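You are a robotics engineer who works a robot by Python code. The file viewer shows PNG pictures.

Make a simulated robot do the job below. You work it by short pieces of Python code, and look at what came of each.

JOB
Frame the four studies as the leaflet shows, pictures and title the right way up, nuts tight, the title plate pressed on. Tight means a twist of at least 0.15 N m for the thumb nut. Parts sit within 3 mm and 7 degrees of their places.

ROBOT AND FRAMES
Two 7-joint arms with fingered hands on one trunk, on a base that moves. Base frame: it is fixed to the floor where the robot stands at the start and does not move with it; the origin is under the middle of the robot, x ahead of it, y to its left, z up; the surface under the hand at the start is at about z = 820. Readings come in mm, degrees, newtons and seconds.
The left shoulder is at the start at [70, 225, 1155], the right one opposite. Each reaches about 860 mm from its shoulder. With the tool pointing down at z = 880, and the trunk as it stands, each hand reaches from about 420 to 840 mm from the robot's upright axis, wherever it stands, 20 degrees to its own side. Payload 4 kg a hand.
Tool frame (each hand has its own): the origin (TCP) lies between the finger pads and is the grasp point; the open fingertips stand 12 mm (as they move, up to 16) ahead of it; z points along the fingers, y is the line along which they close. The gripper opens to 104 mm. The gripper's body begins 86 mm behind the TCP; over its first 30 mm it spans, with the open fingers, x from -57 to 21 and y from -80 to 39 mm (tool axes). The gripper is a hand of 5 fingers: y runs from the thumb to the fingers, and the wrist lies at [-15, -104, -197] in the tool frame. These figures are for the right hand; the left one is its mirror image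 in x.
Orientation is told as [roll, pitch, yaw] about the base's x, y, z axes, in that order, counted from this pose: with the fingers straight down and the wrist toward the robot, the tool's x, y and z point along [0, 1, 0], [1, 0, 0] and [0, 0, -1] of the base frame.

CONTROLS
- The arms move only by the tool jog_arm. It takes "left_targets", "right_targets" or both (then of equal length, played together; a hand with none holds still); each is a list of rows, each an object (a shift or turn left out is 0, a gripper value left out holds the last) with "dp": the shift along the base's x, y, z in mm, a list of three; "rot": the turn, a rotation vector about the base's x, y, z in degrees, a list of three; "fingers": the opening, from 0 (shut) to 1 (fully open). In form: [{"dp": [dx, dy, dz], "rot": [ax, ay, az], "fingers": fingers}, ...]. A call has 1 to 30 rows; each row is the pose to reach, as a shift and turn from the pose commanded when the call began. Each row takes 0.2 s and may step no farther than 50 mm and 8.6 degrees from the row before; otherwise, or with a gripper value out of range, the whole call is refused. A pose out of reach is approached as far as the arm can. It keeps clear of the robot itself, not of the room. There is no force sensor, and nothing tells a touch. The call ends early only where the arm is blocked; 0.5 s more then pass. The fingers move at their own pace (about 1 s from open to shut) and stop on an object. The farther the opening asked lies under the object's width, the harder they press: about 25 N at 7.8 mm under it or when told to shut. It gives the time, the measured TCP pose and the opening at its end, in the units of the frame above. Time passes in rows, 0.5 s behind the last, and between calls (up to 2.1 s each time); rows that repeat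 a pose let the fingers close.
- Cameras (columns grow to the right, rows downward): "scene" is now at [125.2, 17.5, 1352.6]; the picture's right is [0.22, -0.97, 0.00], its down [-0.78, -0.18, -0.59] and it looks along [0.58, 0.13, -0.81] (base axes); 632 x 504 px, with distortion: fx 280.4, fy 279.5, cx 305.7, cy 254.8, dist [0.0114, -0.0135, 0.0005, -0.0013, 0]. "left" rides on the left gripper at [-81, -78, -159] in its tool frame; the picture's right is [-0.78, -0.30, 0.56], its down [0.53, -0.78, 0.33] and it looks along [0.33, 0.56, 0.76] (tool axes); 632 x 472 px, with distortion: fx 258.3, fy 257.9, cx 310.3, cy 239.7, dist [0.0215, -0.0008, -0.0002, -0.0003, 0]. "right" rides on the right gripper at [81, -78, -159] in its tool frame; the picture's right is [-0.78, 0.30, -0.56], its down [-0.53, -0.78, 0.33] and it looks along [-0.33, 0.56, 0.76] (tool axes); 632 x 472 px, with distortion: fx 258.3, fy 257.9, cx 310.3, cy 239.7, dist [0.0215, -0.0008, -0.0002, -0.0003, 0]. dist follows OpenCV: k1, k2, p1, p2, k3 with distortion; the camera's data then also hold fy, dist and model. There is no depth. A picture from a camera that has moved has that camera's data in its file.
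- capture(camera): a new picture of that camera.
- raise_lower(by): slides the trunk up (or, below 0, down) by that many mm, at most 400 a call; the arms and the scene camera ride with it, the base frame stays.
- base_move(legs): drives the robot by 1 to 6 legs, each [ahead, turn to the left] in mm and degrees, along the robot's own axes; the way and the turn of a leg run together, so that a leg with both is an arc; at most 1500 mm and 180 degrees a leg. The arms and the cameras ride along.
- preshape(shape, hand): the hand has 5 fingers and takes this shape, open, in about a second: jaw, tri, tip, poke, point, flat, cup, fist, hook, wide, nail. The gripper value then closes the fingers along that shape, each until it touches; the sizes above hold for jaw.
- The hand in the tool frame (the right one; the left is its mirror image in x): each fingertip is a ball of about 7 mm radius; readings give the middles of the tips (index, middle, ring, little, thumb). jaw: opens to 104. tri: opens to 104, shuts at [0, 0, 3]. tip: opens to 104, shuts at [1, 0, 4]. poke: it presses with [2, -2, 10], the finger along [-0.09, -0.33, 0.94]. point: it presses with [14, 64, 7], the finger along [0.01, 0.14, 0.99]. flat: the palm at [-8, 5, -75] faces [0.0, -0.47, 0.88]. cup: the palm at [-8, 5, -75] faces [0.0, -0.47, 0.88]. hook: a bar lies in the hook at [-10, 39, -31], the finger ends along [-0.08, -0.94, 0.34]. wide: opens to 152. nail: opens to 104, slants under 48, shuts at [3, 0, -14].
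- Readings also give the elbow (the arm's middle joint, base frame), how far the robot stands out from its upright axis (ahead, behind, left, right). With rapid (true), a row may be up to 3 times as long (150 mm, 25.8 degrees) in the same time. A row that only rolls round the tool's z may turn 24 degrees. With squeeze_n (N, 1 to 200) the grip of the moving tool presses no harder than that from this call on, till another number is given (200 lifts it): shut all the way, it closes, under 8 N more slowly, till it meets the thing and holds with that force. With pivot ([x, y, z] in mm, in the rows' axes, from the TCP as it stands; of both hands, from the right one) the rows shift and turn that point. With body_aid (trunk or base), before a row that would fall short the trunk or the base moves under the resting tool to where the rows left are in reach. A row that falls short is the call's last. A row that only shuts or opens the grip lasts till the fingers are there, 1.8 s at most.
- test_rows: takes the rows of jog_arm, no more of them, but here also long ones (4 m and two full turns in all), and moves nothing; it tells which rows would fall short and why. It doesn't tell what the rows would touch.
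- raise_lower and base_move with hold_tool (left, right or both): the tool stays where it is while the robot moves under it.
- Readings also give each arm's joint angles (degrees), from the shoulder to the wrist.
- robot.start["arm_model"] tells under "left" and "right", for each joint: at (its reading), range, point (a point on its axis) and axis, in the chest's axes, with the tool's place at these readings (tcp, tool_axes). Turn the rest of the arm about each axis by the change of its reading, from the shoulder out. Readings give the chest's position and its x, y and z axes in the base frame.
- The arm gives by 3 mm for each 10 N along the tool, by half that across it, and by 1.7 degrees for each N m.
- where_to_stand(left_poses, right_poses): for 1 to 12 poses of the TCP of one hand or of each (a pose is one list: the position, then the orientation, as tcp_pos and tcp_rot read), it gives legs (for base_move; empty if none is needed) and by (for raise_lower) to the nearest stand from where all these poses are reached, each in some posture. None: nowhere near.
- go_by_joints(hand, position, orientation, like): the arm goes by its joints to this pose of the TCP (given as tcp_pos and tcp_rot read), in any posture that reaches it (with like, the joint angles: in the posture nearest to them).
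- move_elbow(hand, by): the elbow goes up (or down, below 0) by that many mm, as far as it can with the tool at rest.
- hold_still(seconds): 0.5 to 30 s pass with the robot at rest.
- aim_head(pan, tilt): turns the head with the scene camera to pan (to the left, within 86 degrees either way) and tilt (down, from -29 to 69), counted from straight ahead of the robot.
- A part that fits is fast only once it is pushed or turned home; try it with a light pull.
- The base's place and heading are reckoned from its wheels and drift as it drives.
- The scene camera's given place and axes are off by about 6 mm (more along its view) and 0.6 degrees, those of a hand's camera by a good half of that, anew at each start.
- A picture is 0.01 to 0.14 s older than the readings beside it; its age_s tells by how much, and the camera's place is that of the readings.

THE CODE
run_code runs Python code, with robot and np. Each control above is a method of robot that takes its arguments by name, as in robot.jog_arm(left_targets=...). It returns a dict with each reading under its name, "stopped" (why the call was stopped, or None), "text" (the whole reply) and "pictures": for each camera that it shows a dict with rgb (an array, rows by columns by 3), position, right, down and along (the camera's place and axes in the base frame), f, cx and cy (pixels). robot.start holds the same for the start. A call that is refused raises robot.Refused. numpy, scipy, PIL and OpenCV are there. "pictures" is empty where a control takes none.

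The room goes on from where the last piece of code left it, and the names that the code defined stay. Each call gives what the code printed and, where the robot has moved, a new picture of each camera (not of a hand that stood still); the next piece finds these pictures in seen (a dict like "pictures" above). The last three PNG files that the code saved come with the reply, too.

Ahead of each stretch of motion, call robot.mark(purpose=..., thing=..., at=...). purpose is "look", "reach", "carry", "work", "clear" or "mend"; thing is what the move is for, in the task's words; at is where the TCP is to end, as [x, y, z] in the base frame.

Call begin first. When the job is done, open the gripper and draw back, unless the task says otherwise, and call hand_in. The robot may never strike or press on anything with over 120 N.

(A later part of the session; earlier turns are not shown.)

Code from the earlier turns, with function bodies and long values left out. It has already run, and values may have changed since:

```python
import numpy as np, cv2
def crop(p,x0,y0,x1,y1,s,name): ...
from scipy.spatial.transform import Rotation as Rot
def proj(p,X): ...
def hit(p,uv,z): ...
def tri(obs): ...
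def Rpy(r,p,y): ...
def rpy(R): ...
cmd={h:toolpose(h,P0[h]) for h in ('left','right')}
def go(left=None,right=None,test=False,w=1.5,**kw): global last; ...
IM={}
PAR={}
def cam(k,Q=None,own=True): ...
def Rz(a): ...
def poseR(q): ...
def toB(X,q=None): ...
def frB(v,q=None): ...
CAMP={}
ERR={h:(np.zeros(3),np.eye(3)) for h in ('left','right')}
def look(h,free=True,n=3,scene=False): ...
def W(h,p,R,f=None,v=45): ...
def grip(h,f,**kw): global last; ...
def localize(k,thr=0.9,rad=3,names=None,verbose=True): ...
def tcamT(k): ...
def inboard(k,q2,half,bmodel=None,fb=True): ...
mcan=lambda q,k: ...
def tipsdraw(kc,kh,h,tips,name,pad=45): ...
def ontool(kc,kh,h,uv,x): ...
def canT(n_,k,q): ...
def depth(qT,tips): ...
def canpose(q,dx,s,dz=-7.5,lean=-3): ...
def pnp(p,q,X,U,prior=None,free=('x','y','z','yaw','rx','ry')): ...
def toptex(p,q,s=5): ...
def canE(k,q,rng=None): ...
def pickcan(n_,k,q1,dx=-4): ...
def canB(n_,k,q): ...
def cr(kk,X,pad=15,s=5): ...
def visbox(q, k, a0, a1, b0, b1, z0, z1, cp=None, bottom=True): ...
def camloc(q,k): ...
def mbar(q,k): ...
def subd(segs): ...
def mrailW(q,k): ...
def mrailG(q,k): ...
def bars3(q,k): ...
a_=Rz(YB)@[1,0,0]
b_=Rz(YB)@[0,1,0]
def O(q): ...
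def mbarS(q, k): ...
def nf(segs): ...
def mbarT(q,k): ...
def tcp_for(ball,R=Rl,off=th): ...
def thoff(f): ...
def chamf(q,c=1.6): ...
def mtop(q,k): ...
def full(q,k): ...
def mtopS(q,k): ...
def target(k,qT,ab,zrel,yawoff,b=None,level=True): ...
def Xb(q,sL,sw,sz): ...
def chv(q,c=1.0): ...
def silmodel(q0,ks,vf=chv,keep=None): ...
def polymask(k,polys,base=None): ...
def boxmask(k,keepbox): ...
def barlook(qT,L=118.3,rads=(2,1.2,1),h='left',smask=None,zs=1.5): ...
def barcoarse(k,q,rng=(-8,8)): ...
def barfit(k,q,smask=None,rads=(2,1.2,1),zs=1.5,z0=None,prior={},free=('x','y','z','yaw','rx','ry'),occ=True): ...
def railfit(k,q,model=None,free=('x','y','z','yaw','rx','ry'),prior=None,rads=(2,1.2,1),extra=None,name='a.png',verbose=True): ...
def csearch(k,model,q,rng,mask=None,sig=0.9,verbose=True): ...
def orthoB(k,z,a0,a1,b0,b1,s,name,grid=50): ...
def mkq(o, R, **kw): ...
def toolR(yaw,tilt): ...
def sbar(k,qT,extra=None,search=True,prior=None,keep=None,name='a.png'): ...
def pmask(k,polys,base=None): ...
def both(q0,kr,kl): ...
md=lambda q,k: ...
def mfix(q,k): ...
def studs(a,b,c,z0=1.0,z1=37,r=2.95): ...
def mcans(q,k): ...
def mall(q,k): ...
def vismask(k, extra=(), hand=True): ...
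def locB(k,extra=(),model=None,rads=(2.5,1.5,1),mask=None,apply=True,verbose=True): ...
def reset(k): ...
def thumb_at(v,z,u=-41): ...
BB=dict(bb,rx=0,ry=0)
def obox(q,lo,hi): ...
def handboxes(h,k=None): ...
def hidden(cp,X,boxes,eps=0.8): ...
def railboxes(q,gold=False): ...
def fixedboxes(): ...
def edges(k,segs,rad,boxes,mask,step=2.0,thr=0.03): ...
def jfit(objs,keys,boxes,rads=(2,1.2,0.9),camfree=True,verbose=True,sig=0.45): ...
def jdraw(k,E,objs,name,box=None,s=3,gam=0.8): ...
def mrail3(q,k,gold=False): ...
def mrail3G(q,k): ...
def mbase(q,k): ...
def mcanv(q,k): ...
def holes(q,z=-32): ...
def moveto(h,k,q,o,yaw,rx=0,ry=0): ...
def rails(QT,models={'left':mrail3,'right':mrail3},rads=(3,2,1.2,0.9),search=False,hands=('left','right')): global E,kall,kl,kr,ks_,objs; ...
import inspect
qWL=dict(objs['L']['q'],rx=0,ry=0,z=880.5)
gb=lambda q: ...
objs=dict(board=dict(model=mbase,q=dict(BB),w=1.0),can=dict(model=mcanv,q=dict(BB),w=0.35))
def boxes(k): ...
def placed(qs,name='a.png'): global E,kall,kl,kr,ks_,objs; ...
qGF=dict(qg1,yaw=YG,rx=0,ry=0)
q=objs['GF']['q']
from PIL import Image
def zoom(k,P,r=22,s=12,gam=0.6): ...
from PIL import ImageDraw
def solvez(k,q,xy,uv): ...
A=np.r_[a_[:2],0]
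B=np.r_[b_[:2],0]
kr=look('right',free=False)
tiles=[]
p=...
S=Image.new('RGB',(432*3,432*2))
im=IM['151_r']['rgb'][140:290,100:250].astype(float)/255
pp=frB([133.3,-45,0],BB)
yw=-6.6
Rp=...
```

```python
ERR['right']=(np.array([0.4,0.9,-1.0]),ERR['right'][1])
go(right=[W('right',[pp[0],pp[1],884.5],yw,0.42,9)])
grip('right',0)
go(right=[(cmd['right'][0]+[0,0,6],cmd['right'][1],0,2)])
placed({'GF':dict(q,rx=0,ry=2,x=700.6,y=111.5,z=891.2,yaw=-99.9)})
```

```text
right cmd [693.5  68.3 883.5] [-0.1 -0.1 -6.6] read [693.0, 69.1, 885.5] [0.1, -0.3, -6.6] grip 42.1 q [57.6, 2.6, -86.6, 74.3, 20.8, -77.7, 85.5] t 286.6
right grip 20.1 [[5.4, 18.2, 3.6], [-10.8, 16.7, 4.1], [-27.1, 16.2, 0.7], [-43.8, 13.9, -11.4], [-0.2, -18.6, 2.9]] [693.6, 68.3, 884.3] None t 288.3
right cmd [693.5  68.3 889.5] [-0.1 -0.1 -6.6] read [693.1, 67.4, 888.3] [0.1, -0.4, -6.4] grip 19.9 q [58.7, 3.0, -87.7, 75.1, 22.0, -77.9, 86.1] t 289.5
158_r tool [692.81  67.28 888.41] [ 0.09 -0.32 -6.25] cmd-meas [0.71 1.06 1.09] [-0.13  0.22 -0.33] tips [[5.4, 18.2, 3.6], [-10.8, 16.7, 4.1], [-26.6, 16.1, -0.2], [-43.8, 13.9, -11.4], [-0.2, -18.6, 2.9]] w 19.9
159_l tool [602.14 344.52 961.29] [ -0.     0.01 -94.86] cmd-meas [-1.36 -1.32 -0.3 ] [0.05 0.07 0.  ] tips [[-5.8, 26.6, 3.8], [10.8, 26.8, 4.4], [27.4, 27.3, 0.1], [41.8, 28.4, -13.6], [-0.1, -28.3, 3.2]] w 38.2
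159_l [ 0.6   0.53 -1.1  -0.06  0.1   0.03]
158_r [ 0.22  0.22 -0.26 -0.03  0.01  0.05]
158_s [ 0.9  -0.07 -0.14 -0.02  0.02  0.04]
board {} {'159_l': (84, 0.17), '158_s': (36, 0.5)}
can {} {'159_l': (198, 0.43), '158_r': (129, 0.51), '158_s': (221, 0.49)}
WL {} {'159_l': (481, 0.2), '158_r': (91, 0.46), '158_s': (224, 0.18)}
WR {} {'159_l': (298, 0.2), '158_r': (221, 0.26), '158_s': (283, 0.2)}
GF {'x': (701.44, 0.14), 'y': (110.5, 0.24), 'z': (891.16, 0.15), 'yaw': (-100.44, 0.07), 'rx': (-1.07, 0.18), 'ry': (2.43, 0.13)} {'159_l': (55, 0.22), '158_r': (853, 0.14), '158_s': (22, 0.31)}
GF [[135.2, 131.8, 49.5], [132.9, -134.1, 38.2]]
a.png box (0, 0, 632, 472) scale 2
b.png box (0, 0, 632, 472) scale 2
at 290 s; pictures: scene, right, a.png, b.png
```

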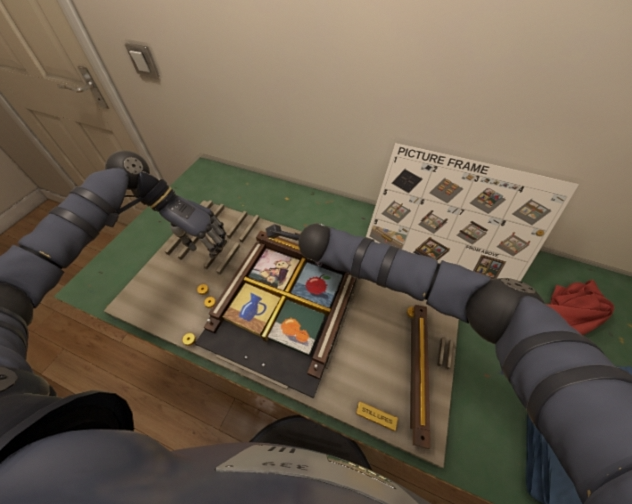

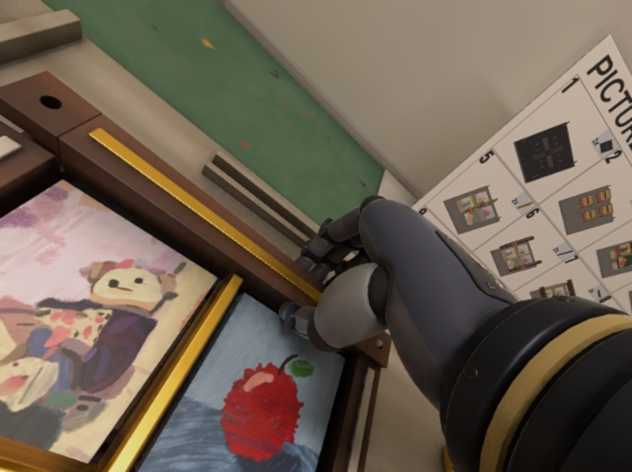

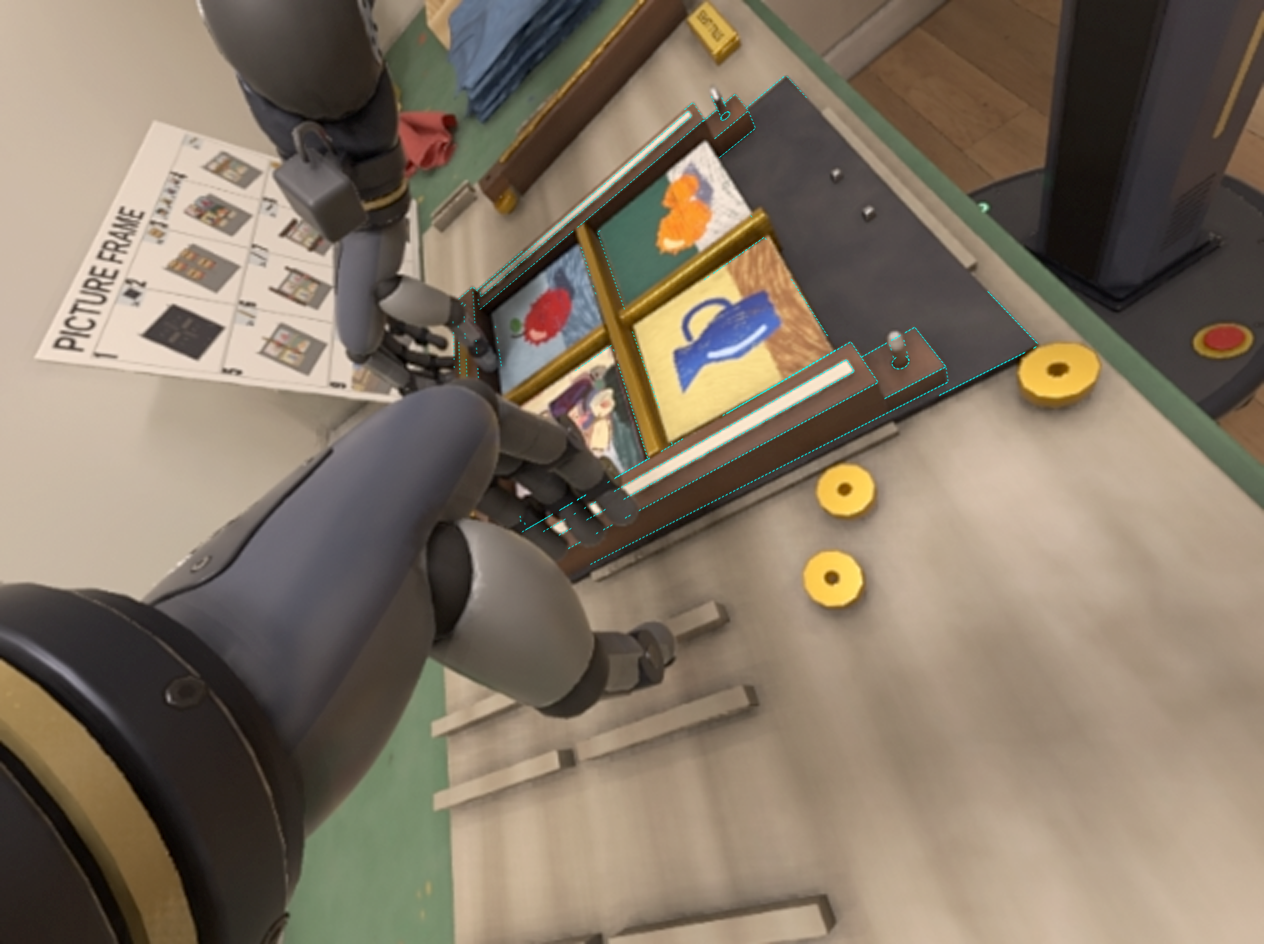

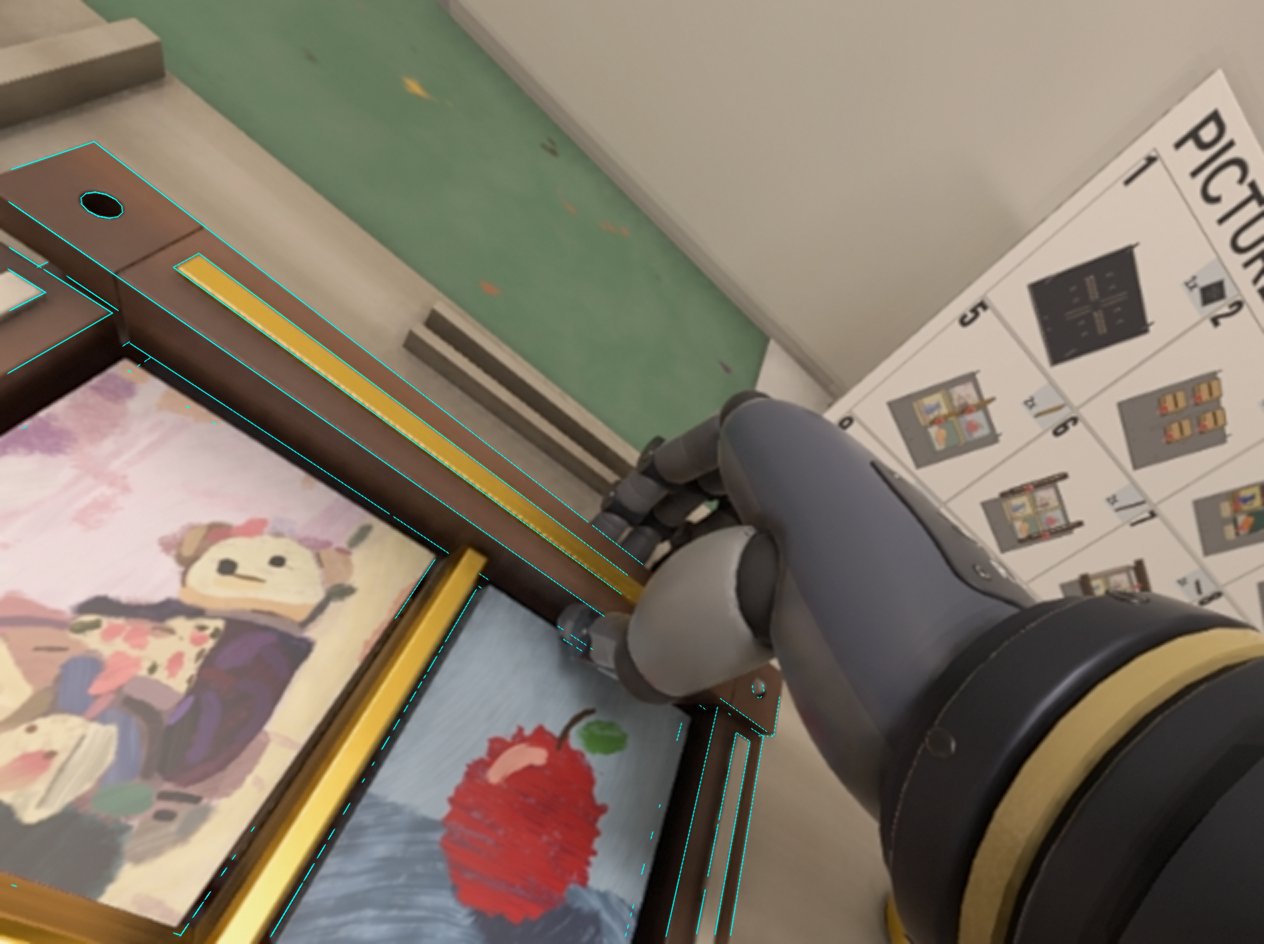

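```python
def gz(k,x0,y0,x1,y1,s,gam=0.45):
    im=IM[k]['rgb'][y0:y1,x0:x1].astype(float)/255
    return Image.fromarray((np.clip(im**gam*1.15,0,1)*255).astype(np.uint8)).resize(((x1-x0)*s,(y1-y0)*s),Image.BICUBIC)
gz('156_r',0,95,120,215,9).save('a.png');gz('158_r',0,70,120,190,9).save('b.png')
S=Image.new('RGB',(1440,480))
for i,k in enumerate(('142_s','156_s','158_s')): S.paste(gz(k,245,222,285,262,12,0.6),(480*i,0))
S.save('c.png')
```

```text
at 290 s; pictures: a.png, b.png, c.png
```

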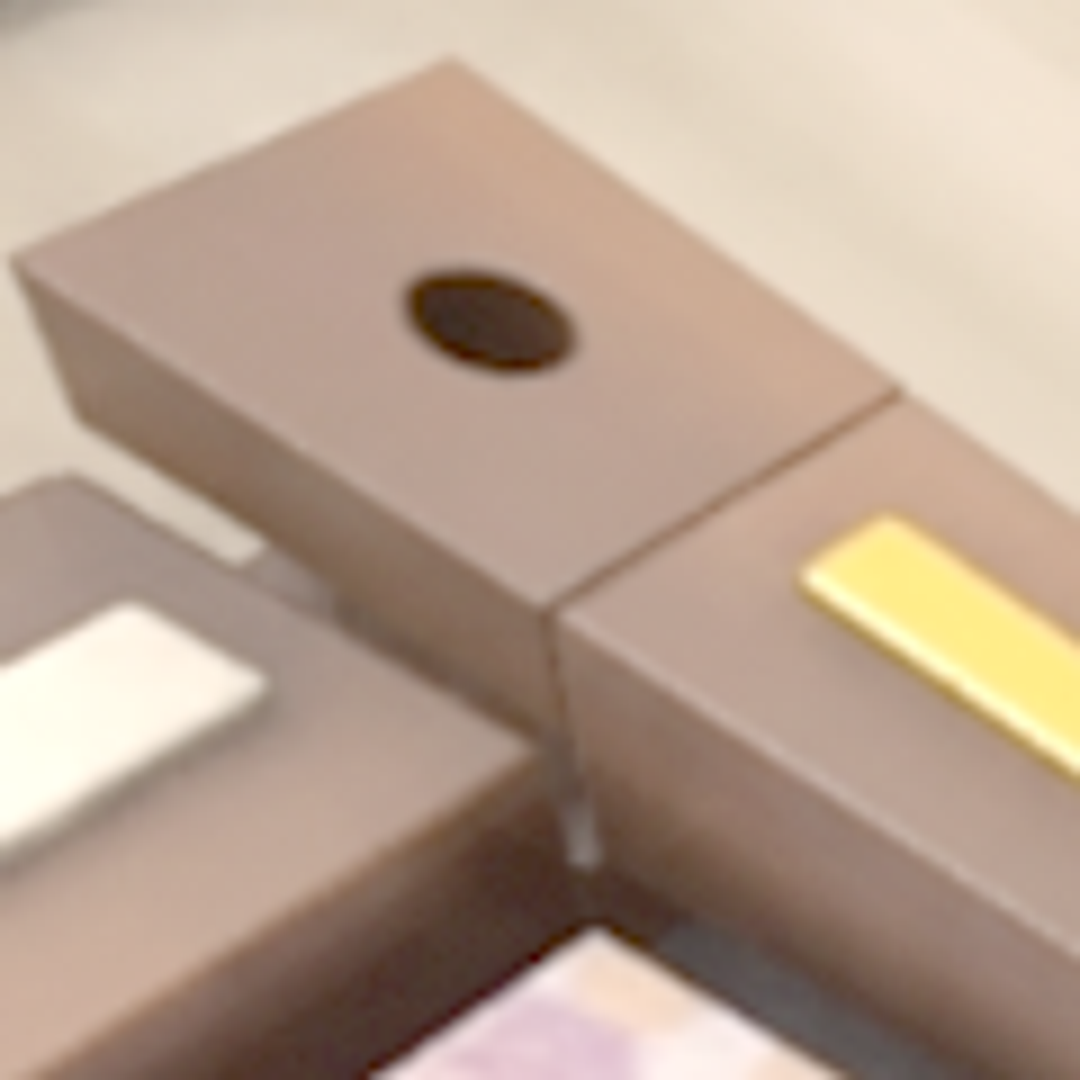

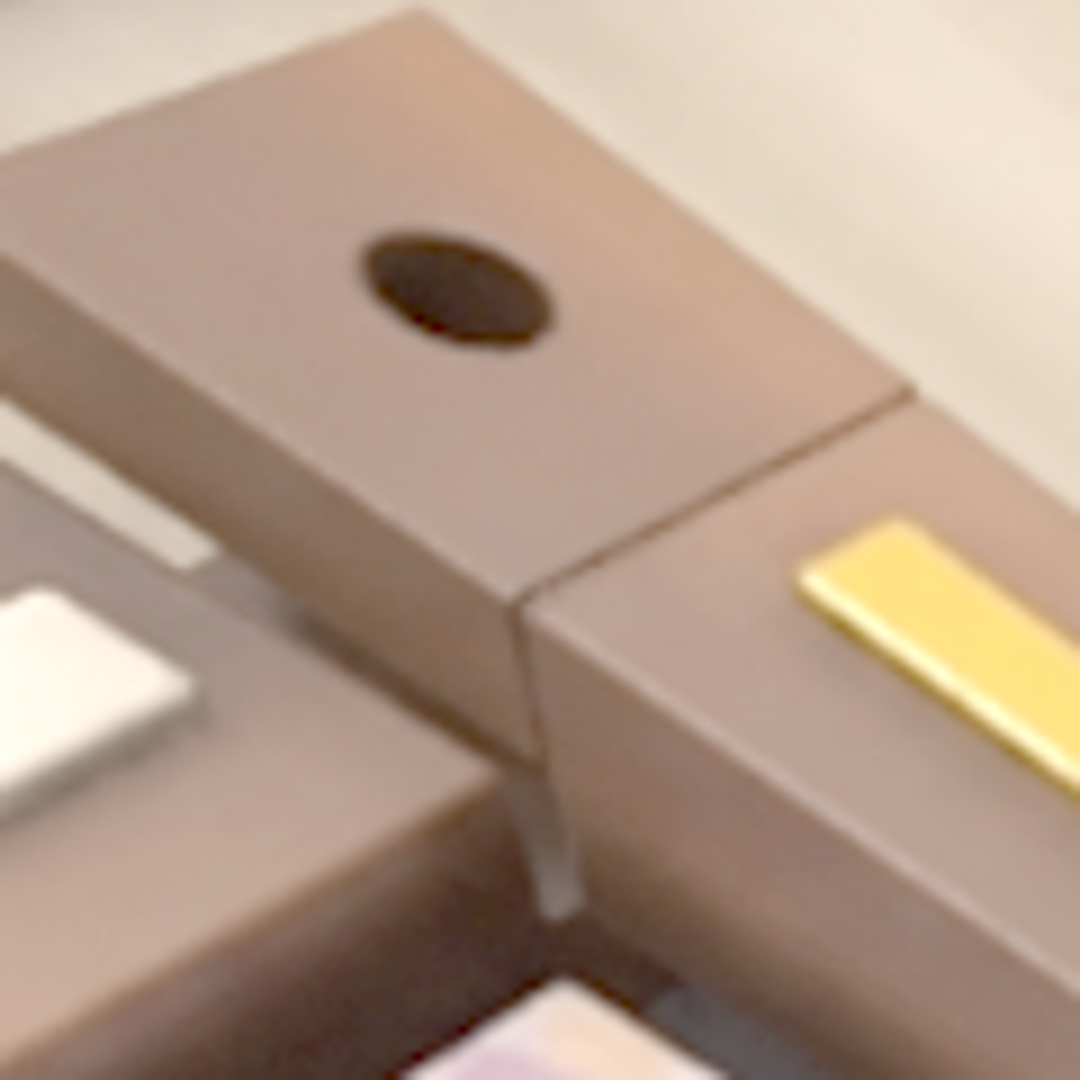

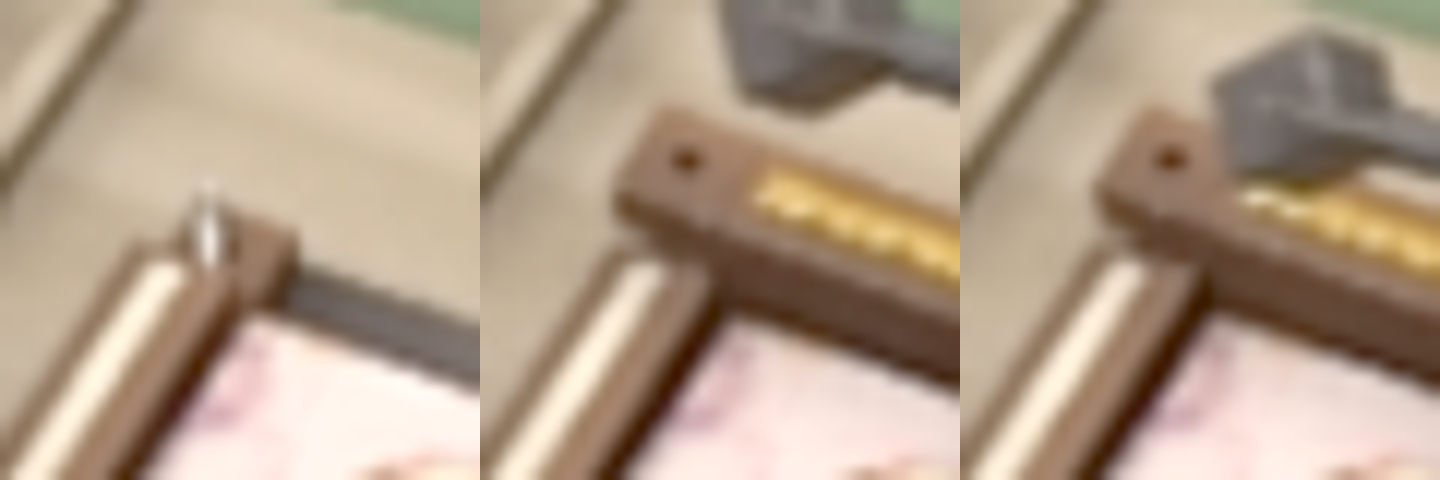

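```python
localize
PAR.update({f'155_r{b}{i}':PAR[f'153_r{b}{i}'] for b in 'tr' for i in range(3)});CAMP.pop('155_r',None)
obs={'151_r':dict(o=(90,120),s=6,hole=(427,340),s_in=(274,580),s_out=(197,526),w_in=(416,608),c_out=(388,155),c_in=(175,320)),
 '153_r':dict(o=(200,210),s=8,hole=(603,328),s_in=(371,464),s_out=(345,393),w_in=(452,542),c_out=(660,177),c_in=(442,243)),
 '155_r':dict(o=(200,210),s=8,hole=(597,333),s_in=(364,467),s_out=(335,398),w_in=(441,546),c_out=(654,179),c_in=(436,247)),
 '156_r':dict(o=(0,95),s=9,hole=(490,322),s_in=(270,683),s_out=(133,600),w_in=(543,752),c_out=(452,55),c_in=(10,262)),
 '158_r':dict(o=(0,70),s=9,hole=(457,291),s_in=(200,685),s_out=(44,585),w_in=(505,772),c_out=(420,5))}
def px(k,n): o=obs[k];return np.array(o[n])/o['s']+o['o']-0.5
Rw=poseR(qWL);ref={'s_in':O(qWL)+Rw@[112.1,-4.05,2.8],'s_out':O(qWL)+Rw@[112.1,4.05,2.8],'w_in':O(qWL)+Rw@[118.2,-14,0]}
sh={k:np.mean([px(k,n)-proj(cam(k),X[None])[0] for n,X in ref.items()],0) for k in obs};print({k:v.round(2) for k,v in sh.items()})
for n in ('hole','c_out','c_in'):
  for ks in (('153_r','156_r'),('155_r','156_r'),('151_r','156_r'),('155_r','158_r')):
    if all(n in obs[k] for k in ks):
        X,e=tri([(cam(k),px(k,n)-sh[k]) for k in ks]);print(n,ks,toB(X,BB).round(1),e)
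for k in obs:
    print(k,[toB(hit(cam(k),px(k,'hole')-sh[k],BB['z']+z),BB).round(1).tolist() for z in (50,53,56,58)])
print('scene',[toB(hit(cam('156_s'),np.array([261.7,234.8]),BB['z']+z),BB).round(1).tolist() for z in (50,53,56,58)])
```

```text
{'151_r': array([-0.43,  0.1 ]), '153_r': array([-0.32,  0.21]), '155_r': array([ 0.51, -0.69]), '156_r': array([ 0.09, -0.12]), '158_r': array([ 0.04, -0.15])}
hole ('153_r', '156_r') [134.4 131.6  51.1] [0.1, 0.14]
hole ('155_r', '156_r') [134.2 131.3  51.6] [0.1, 0.14]
hole ('151_r', '156_r') [134.2 131.3  51.5] [0.11, 0.11]
hole ('155_r', '158_r') [134.8 131.5  50.4] [0.2, 0.32]
c_out ('153_r', '156_r') [147.9 145.   52.3] [0.01, 0.01]
c_out ('155_r', '156_r') [147.9 144.9  52.4] [0.04, 0.05]
c_out ('151_r', '156_r') [148.4 145.5  51.6] [0.12, 0.12]
c_out ('155_r', '158_r') [148.8 145.2  50.8] [0.19, 0.3]
c_in ('153_r', '156_r') [120.4 144.6  52.3] [0.11, 0.17]
c_in ('155_r', '156_r') [120.2 144.2  53. ] [0.24, 0.36]
c_in ('151_r', '156_r') [120.8 145.1  51.6] [0.44, 0.44]
151_r [[135.1, 131.7, 50.0], [133.4, 131.0, 53.0], [131.6, 130.2, 56.0], [130.4, 129.7, 58.0]]
153_r [[135.2, 131.8, 50.0], [133.3, 131.3, 53.0], [131.3, 130.9, 56.0], [130.0, 130.6, 58.0]]
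155_r [[135.3, 131.5, 50.0], [133.4, 131.1, 53.0], [131.5, 130.7, 56.0], [130.2, 130.4, 58.0]]
156_r [[134.9, 132.1, 50.0], [133.4, 130.4, 53.0], [131.9, 128.7, 56.0], [130.9, 127.5, 58.0]]
158_r [[134.8, 131.6, 50.0], [133.2, 129.6, 53.0], [131.5, 127.7, 56.0], [130.3, 126.3, 58.0]]
scene [[135.5, 133.3, 50.0], [133.4, 131.8, 53.0], [131.4, 130.3, 56.0], [130.0, 129.3, 58.0]]
at 290 s; pictures: none, as the robot has not moved
```

```python
p=cmd['right'][0].copy();R0=cmd['right'][1].copy()
go(right=[(p-0.8*A+0.8*B,Rz(0.8)@R0,0,0.2)])
placed({'GF':dict(objs['GF']['q'])})
```

```text
right cmd [692.9  69.3 889.5] [0.  0.  0.8] read [693.5, 70.3, 889.4] [-0.2, -0.3, -6.0] grip 19.6 q [58.9, 2.7, -87.7, 74.9, 22.1, -78.0, 85.6] t 291.3
160_r tool [692.93  68.73 890.19] [-0.13 -0.11  0.49] cmd-meas [-0.06  0.54 -0.69] [0.13 0.11 0.31] tips [[5.4, 18.2, 3.6], [-10.8, 16.7, 4.1], [-28.3, 15.8, -0.1], [-43.8, 13.9, -11.4], [-0.2, -18.6, 2.9]] w 19.6
161_l tool [602.32 344.06 961.26] [  0.08   0.13 -88.29] cmd-meas [-1.53 -0.86 -0.27] [0.04 0.07 0.01] tips [[-5.8, 26.6, 3.8], [10.8, 26.8, 4.4], [27.4, 27.3, 0.1], [41.8, 28.4, -13.6], [-0.1, -28.3, 3.2]] w 38.2
161_l [ 0.23  0.18 -0.95 -0.02  0.06  0.01]
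160_r [ 0.27 -0.4  -0.77 -0.1  -0.    0.17]
160_s [ 1.06  0.08 -0.5  -0.04  0.03  0.06]
board {} {'161_l': (87, 0.17), '160_s': (39, 0.61)}
can {} {'161_l': (189, 0.49), '160_r': (109, 0.6), '160_s': (226, 0.52)}
WL {} {'161_l': (479, 0.22), '160_r': (93, 0.41), '160_s': (224, 0.17)}
WR {} {'161_l': (304, 0.2), '160_r': (225, 0.31), '160_s': (288, 0.22)}
GF {'x': (701.73, 0.14), 'y': (111.13, 0.23), 'z': (891.92, 0.15), 'yaw': (-100.41, 0.07), 'rx': (-1.08, 0.19), 'ry': (1.5, 0.13)} {'161_l': (60, 0.28), '160_r': (831, 0.15), '160_s': (25, 0.44)}
GF [[135.3, 132.6, 48.1], [133.2, -133.5, 41.1]]
a.png box (0, 0, 632, 472) scale 2
b.png box (0, 0, 632, 472) scale 2
at 291 s; pictures: scene, a.png, b.png
```

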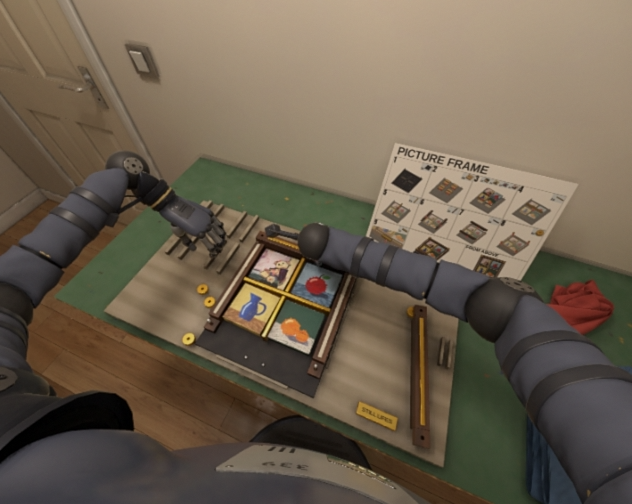

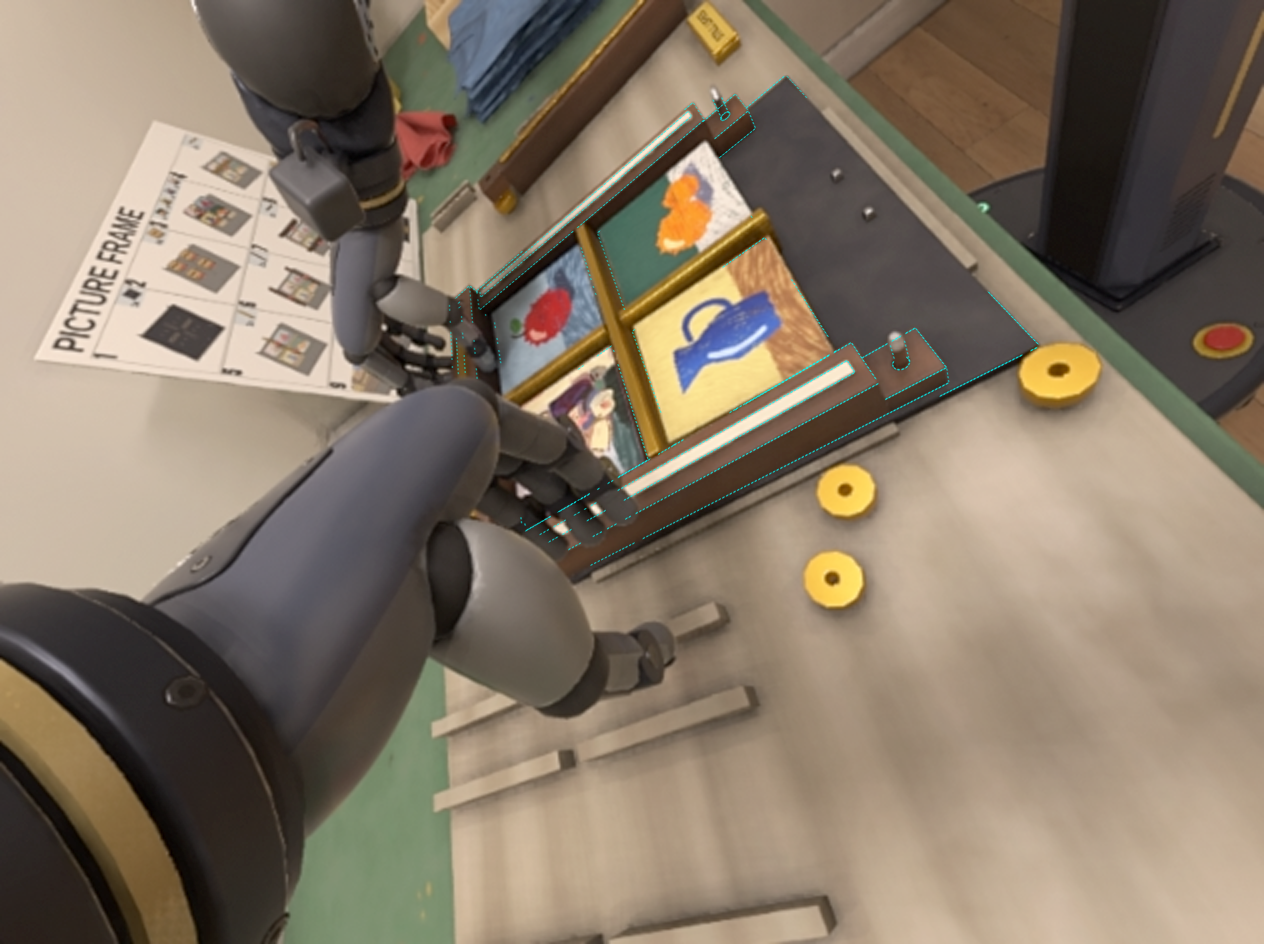

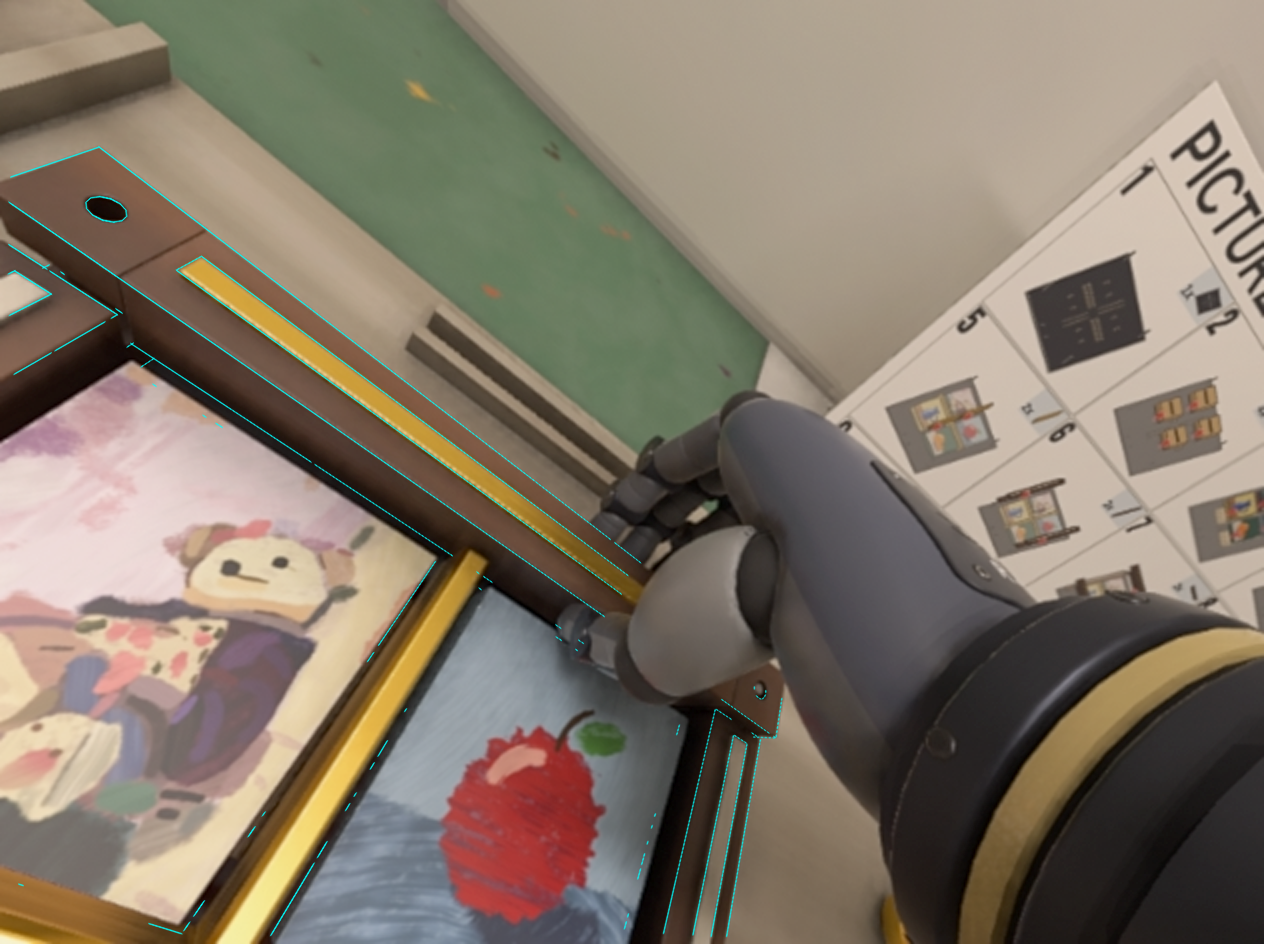

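```python
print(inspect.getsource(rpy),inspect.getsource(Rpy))
R0=np.array([[0,1,0],[1,0,0],[0,0,-1]],float)
print(rpy(cmd['right'][1]),rpy(cmd['left'][1]))
import re
used=set()
for n,f in list(globals().items()):
    if inspect.isfunction(f):
        def names(c):
            s=set(c.co_names)
            for k in c.co_consts:
                if inspect.iscode(k): s|=names(k)
            return s
        used|={x for x in names(f.__code__) if x in globals() and not callable(globals()[x]) and not inspect.ismodule(globals()[x])}
print(sorted(used))
gz('160_r',0,70,120,190,9).save('b.png')
```

```text
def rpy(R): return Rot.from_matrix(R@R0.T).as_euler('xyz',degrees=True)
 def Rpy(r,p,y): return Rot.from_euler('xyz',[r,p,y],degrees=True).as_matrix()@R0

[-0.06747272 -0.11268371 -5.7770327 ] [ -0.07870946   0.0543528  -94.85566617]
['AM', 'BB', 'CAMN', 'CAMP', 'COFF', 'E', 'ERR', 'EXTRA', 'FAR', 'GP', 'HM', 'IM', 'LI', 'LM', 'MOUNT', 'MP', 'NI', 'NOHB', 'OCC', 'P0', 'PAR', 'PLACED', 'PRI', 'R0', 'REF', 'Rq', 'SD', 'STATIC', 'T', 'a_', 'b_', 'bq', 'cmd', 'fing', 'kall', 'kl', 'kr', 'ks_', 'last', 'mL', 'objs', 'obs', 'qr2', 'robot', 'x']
at 291 s; pictures: b.png
```

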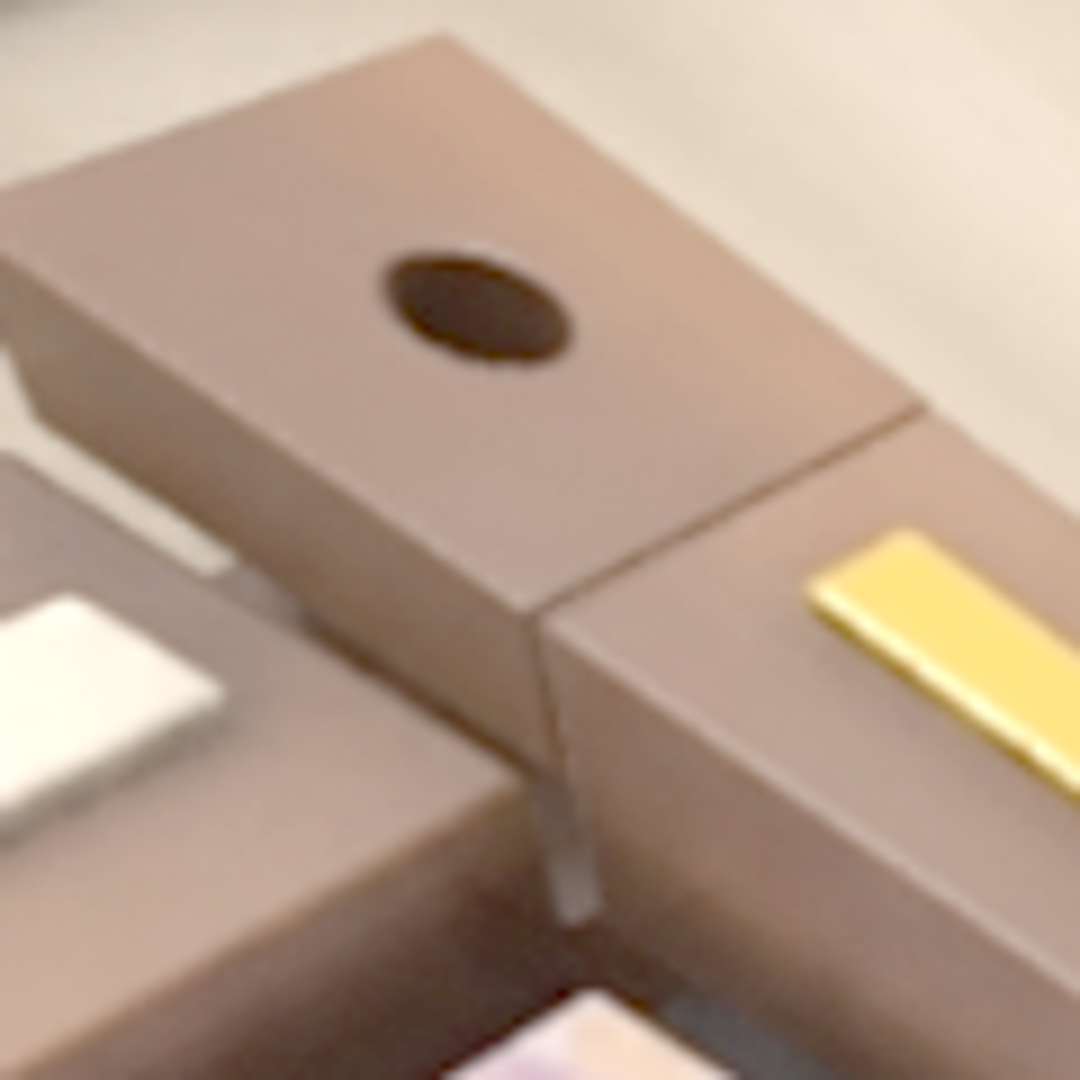

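```python
def Rax(ax,deg): return Rot.from_rotvec(np.array(ax,float)/np.linalg.norm(ax)*deg,degrees=True).as_matrix()
p=cmd['right'][0].copy();Rc=cmd['right'][1].copy()
go(right=[(p-0.5*A+0.3*B+[0,0,-2],Rz(1.0)@Rax(A,-3)@Rc,0,0.4)])
placed({'GF':dict(objs['GF']['q'])})
gz(kr,0,70,120,190,9).save('a.png')
```

```text
right cmd [692.4  69.7 887.5] [-3.1  0.1 -4.8] read [692.9, 70.1, 887.0] [-3.2, 0.0, -5.1] grip 18.0 q [59.3, 1.0, -88.4, 72.9, 22.6, -79.4, 83.5] t 293.1
162_r tool [693.48  70.05 887.62] [-3.17 -0.13 -5.02] cmd-meas [-1.05 -0.4  -0.12] [0.13 0.22 0.24] tips [[7.1, 18.0, 3.8], [-10.8, 16.7, 4.1], [-26.3, 16.3, -0.6], [-43.8, 13.9, -11.4], [0.3, -19.0, 2.8]] w 18.0
163_l tool [602.57 343.72 961.3 ] [ -0.03   0.05 -94.87] cmd-meas [-1.78 -0.53 -0.31] [0.01 0.05 0.01] tips [[-5.8, 26.6, 3.8], [10.8, 26.8, 4.4], [27.4, 27.3, 0.1], [41.8, 28.4, -13.6], [-0.1, -28.3, 3.2]] w 38.2
163_l [ 0.29  0.26 -0.7   0.01  0.06 -0.01]
162_r [-0.34 -1.44  0.14 -0.    0.04 -0.05]
162_s [ 1.16  0.21 -0.78 -0.02  0.05  0.03]
board {} {'163_l': (86, 0.18), '162_s': (40, 0.68)}
can {} {'163_l': (184, 0.48), '162_r': (144, 0.52), '162_s': (226, 0.51)}
WL {} {'163_l': (480, 0.23), '162_r': (86, 0.17), '162_s': (214, 0.2)}
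WR {} {'163_l': (298, 0.2), '162_r': (212, 0.3), '162_s': (274, 0.21)}
GF {'x': (698.53, 0.24), 'y': (109.24, 0.3), 'z': (894.6, 0.3), 'yaw': (-100.94, 0.12), 'rx': (-0.07, 0.27), 'ry': (1.44, 0.21)} {'163_l': (54, 0.41), '162_r': (260, 0.38), '162_s': (19, 0.55)}
GF [[133.7, 130.1, 50.6], [129.1, -135.9, 44.0]]
a.png box (0, 0, 632, 472) scale 2
b.png box (0, 0, 632, 472) scale 2
at 293 s; pictures: scene, right, b.png, a.png
```

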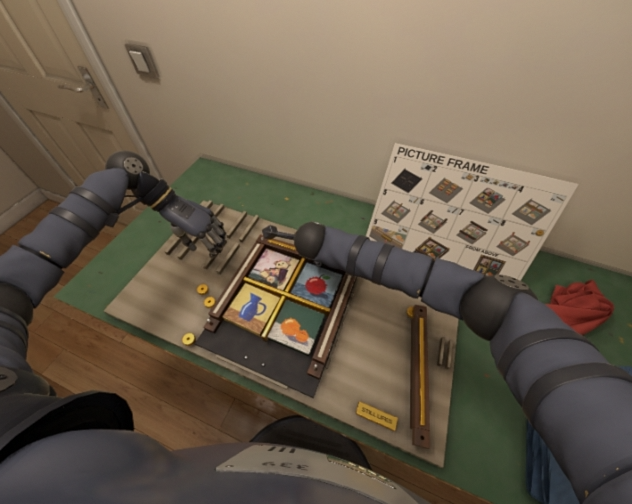

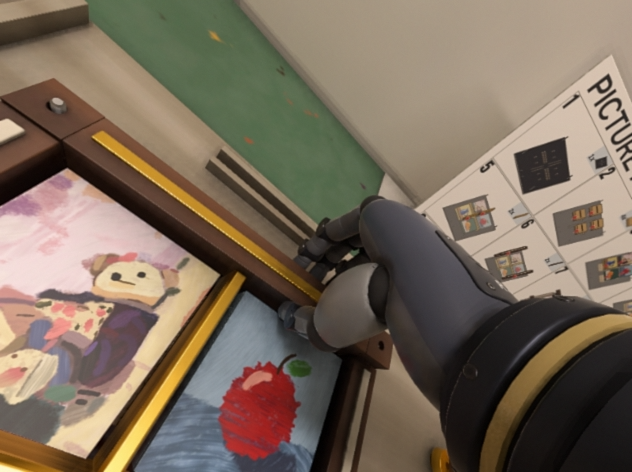

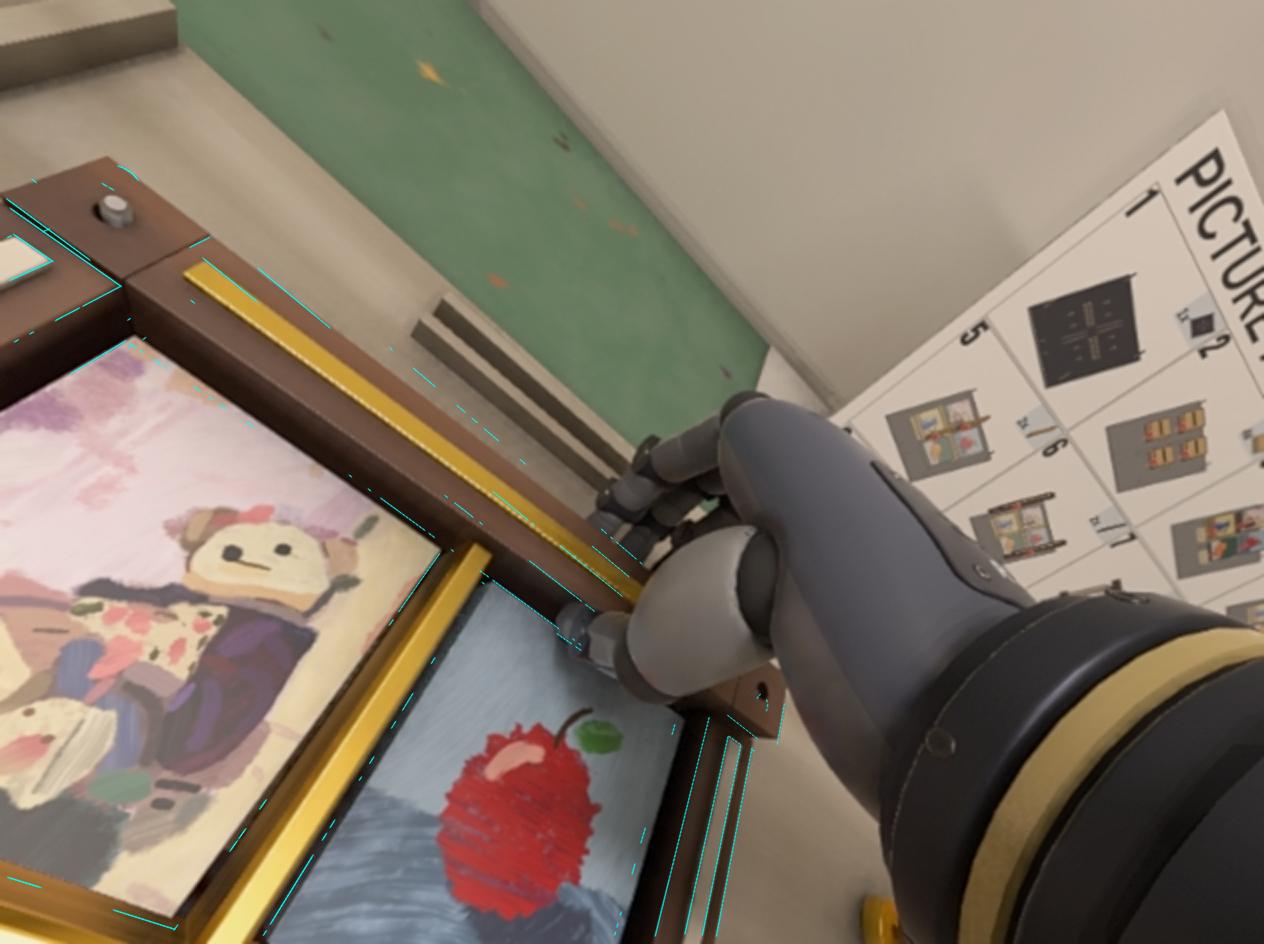

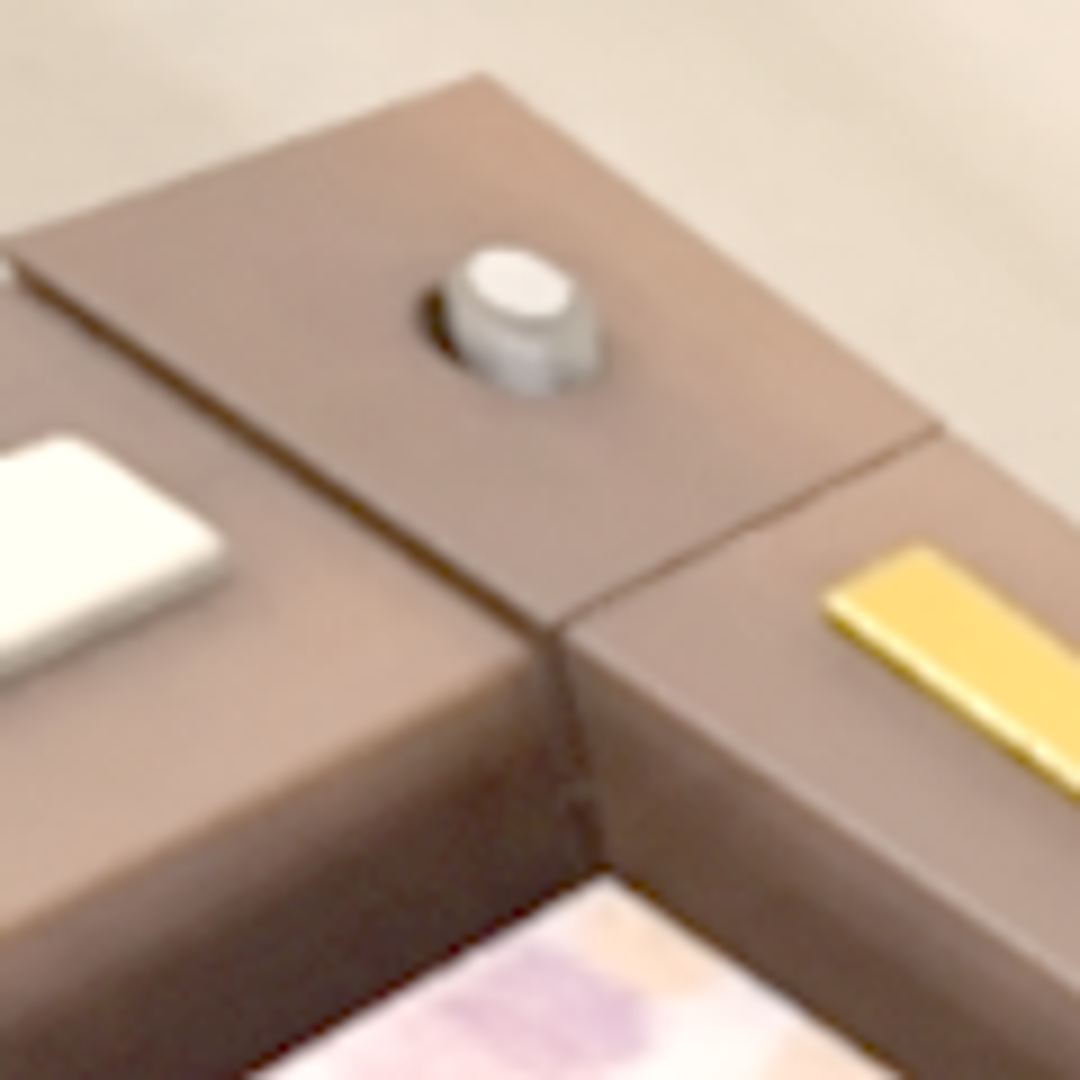

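```python
p=cmd['right'][0].copy();Rc=cmd['right'][1].copy()
go(right=[(p+[0,0,-4]-0.3*B,Rz(-0.7)@Rax(A,3)@Rc,0,1.3)])
robot.mark(purpose='clear',thing='far gold-striped rail',at=[float(v) for v in cmd['right'][0]+[0,0,1]])
go(right=[(cmd['right'][0]+[0,0,1.0],cmd['right'][1],0.42,0.5)])
placed({'GF':qGF})
```

```text
right cmd [692.4  69.4 883.5] [-0.1 -0.2 -5.5] read [692.5, 69.4, 883.9] [-0.2, -0.1, -5.1] grip 18.0 q [58.3, 2.8, -87.7, 74.6, 21.7, -77.0, 85.1] t 294.3
right cmd [692.4  69.4 884.5] [-0.1 -0.2 -5.5] read [692.3, 69.8, 884.7] [-0.3, -0.1, -5.6] grip 46.1 q [58.3, 2.6, -87.5, 74.3, 21.9, -77.3, 85.2] t 296.2
164_r tool [691.79  70.65 885.48] [-0.02 -0.11 -5.67] cmd-meas [ 0.59 -1.29 -0.98] [-0.06 -0.05  0.19] tips [[5.9, 28.5, 3.9], [-11.3, 29.1, 3.8], [-27.7, 29.0, -0.1], [-42.7, 31.0, -12.0], [0.4, -33.1, 2.7]] w 46.1
165_l tool [602.05 344.16 961.27] [  0.     0.02 -94.86] cmd-meas [-1.26 -0.96 -0.28] [0.04 0.08 0.01] tips [[-5.8, 26.6, 3.8], [10.8, 26.8, 4.4], [27.4, 27.3, 0.1], [41.8, 28.4, -13.6], [-0.1, -28.3, 3.2]] w 38.2
165_l [ 1.    0.06 -0.2   0.05  0.07 -0.04]
164_r [ 1.07 -0.41  1.52 -0.03  0.03 -0.03]
164_s [ 1.29  0.17 -0.83 -0.02  0.03 -0.01]
board {} {'165_l': (85, 0.12), '164_r': (6, 0.35), '164_s': (45, 0.59)}
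can {} {'165_l': (173, 0.33), '164_r': (93, 0.72), '164_s': (221, 0.49)}
WL {} {'165_l': (479, 0.22), '164_r': (65, 0.16), '164_s': (219, 0.17)}
WR {} {'165_l': (303, 0.18), '164_r': (226, 0.25), '164_s': (285, 0.22)}
GF {'x': (702.63, 0.15), 'y': (114.61, 0.26), 'z': (879.06, 0.21), 'yaw': (-100.55, 0.08), 'rx': (1.57, 0.26), 'ry': (-1.38, 0.16)} {'165_l': (63, 0.32), '164_r': (705, 0.23), '164_s': (18, 0.48)}
GF [[135.9, 136.2, 28.6], [133.1, -130.0, 35.0]]
a.png box (0, 0, 632, 472) scale 2
b.png box (0, 0, 632, 472) scale 2
at 296 s; pictures: scene, right, a.png, b.png
```

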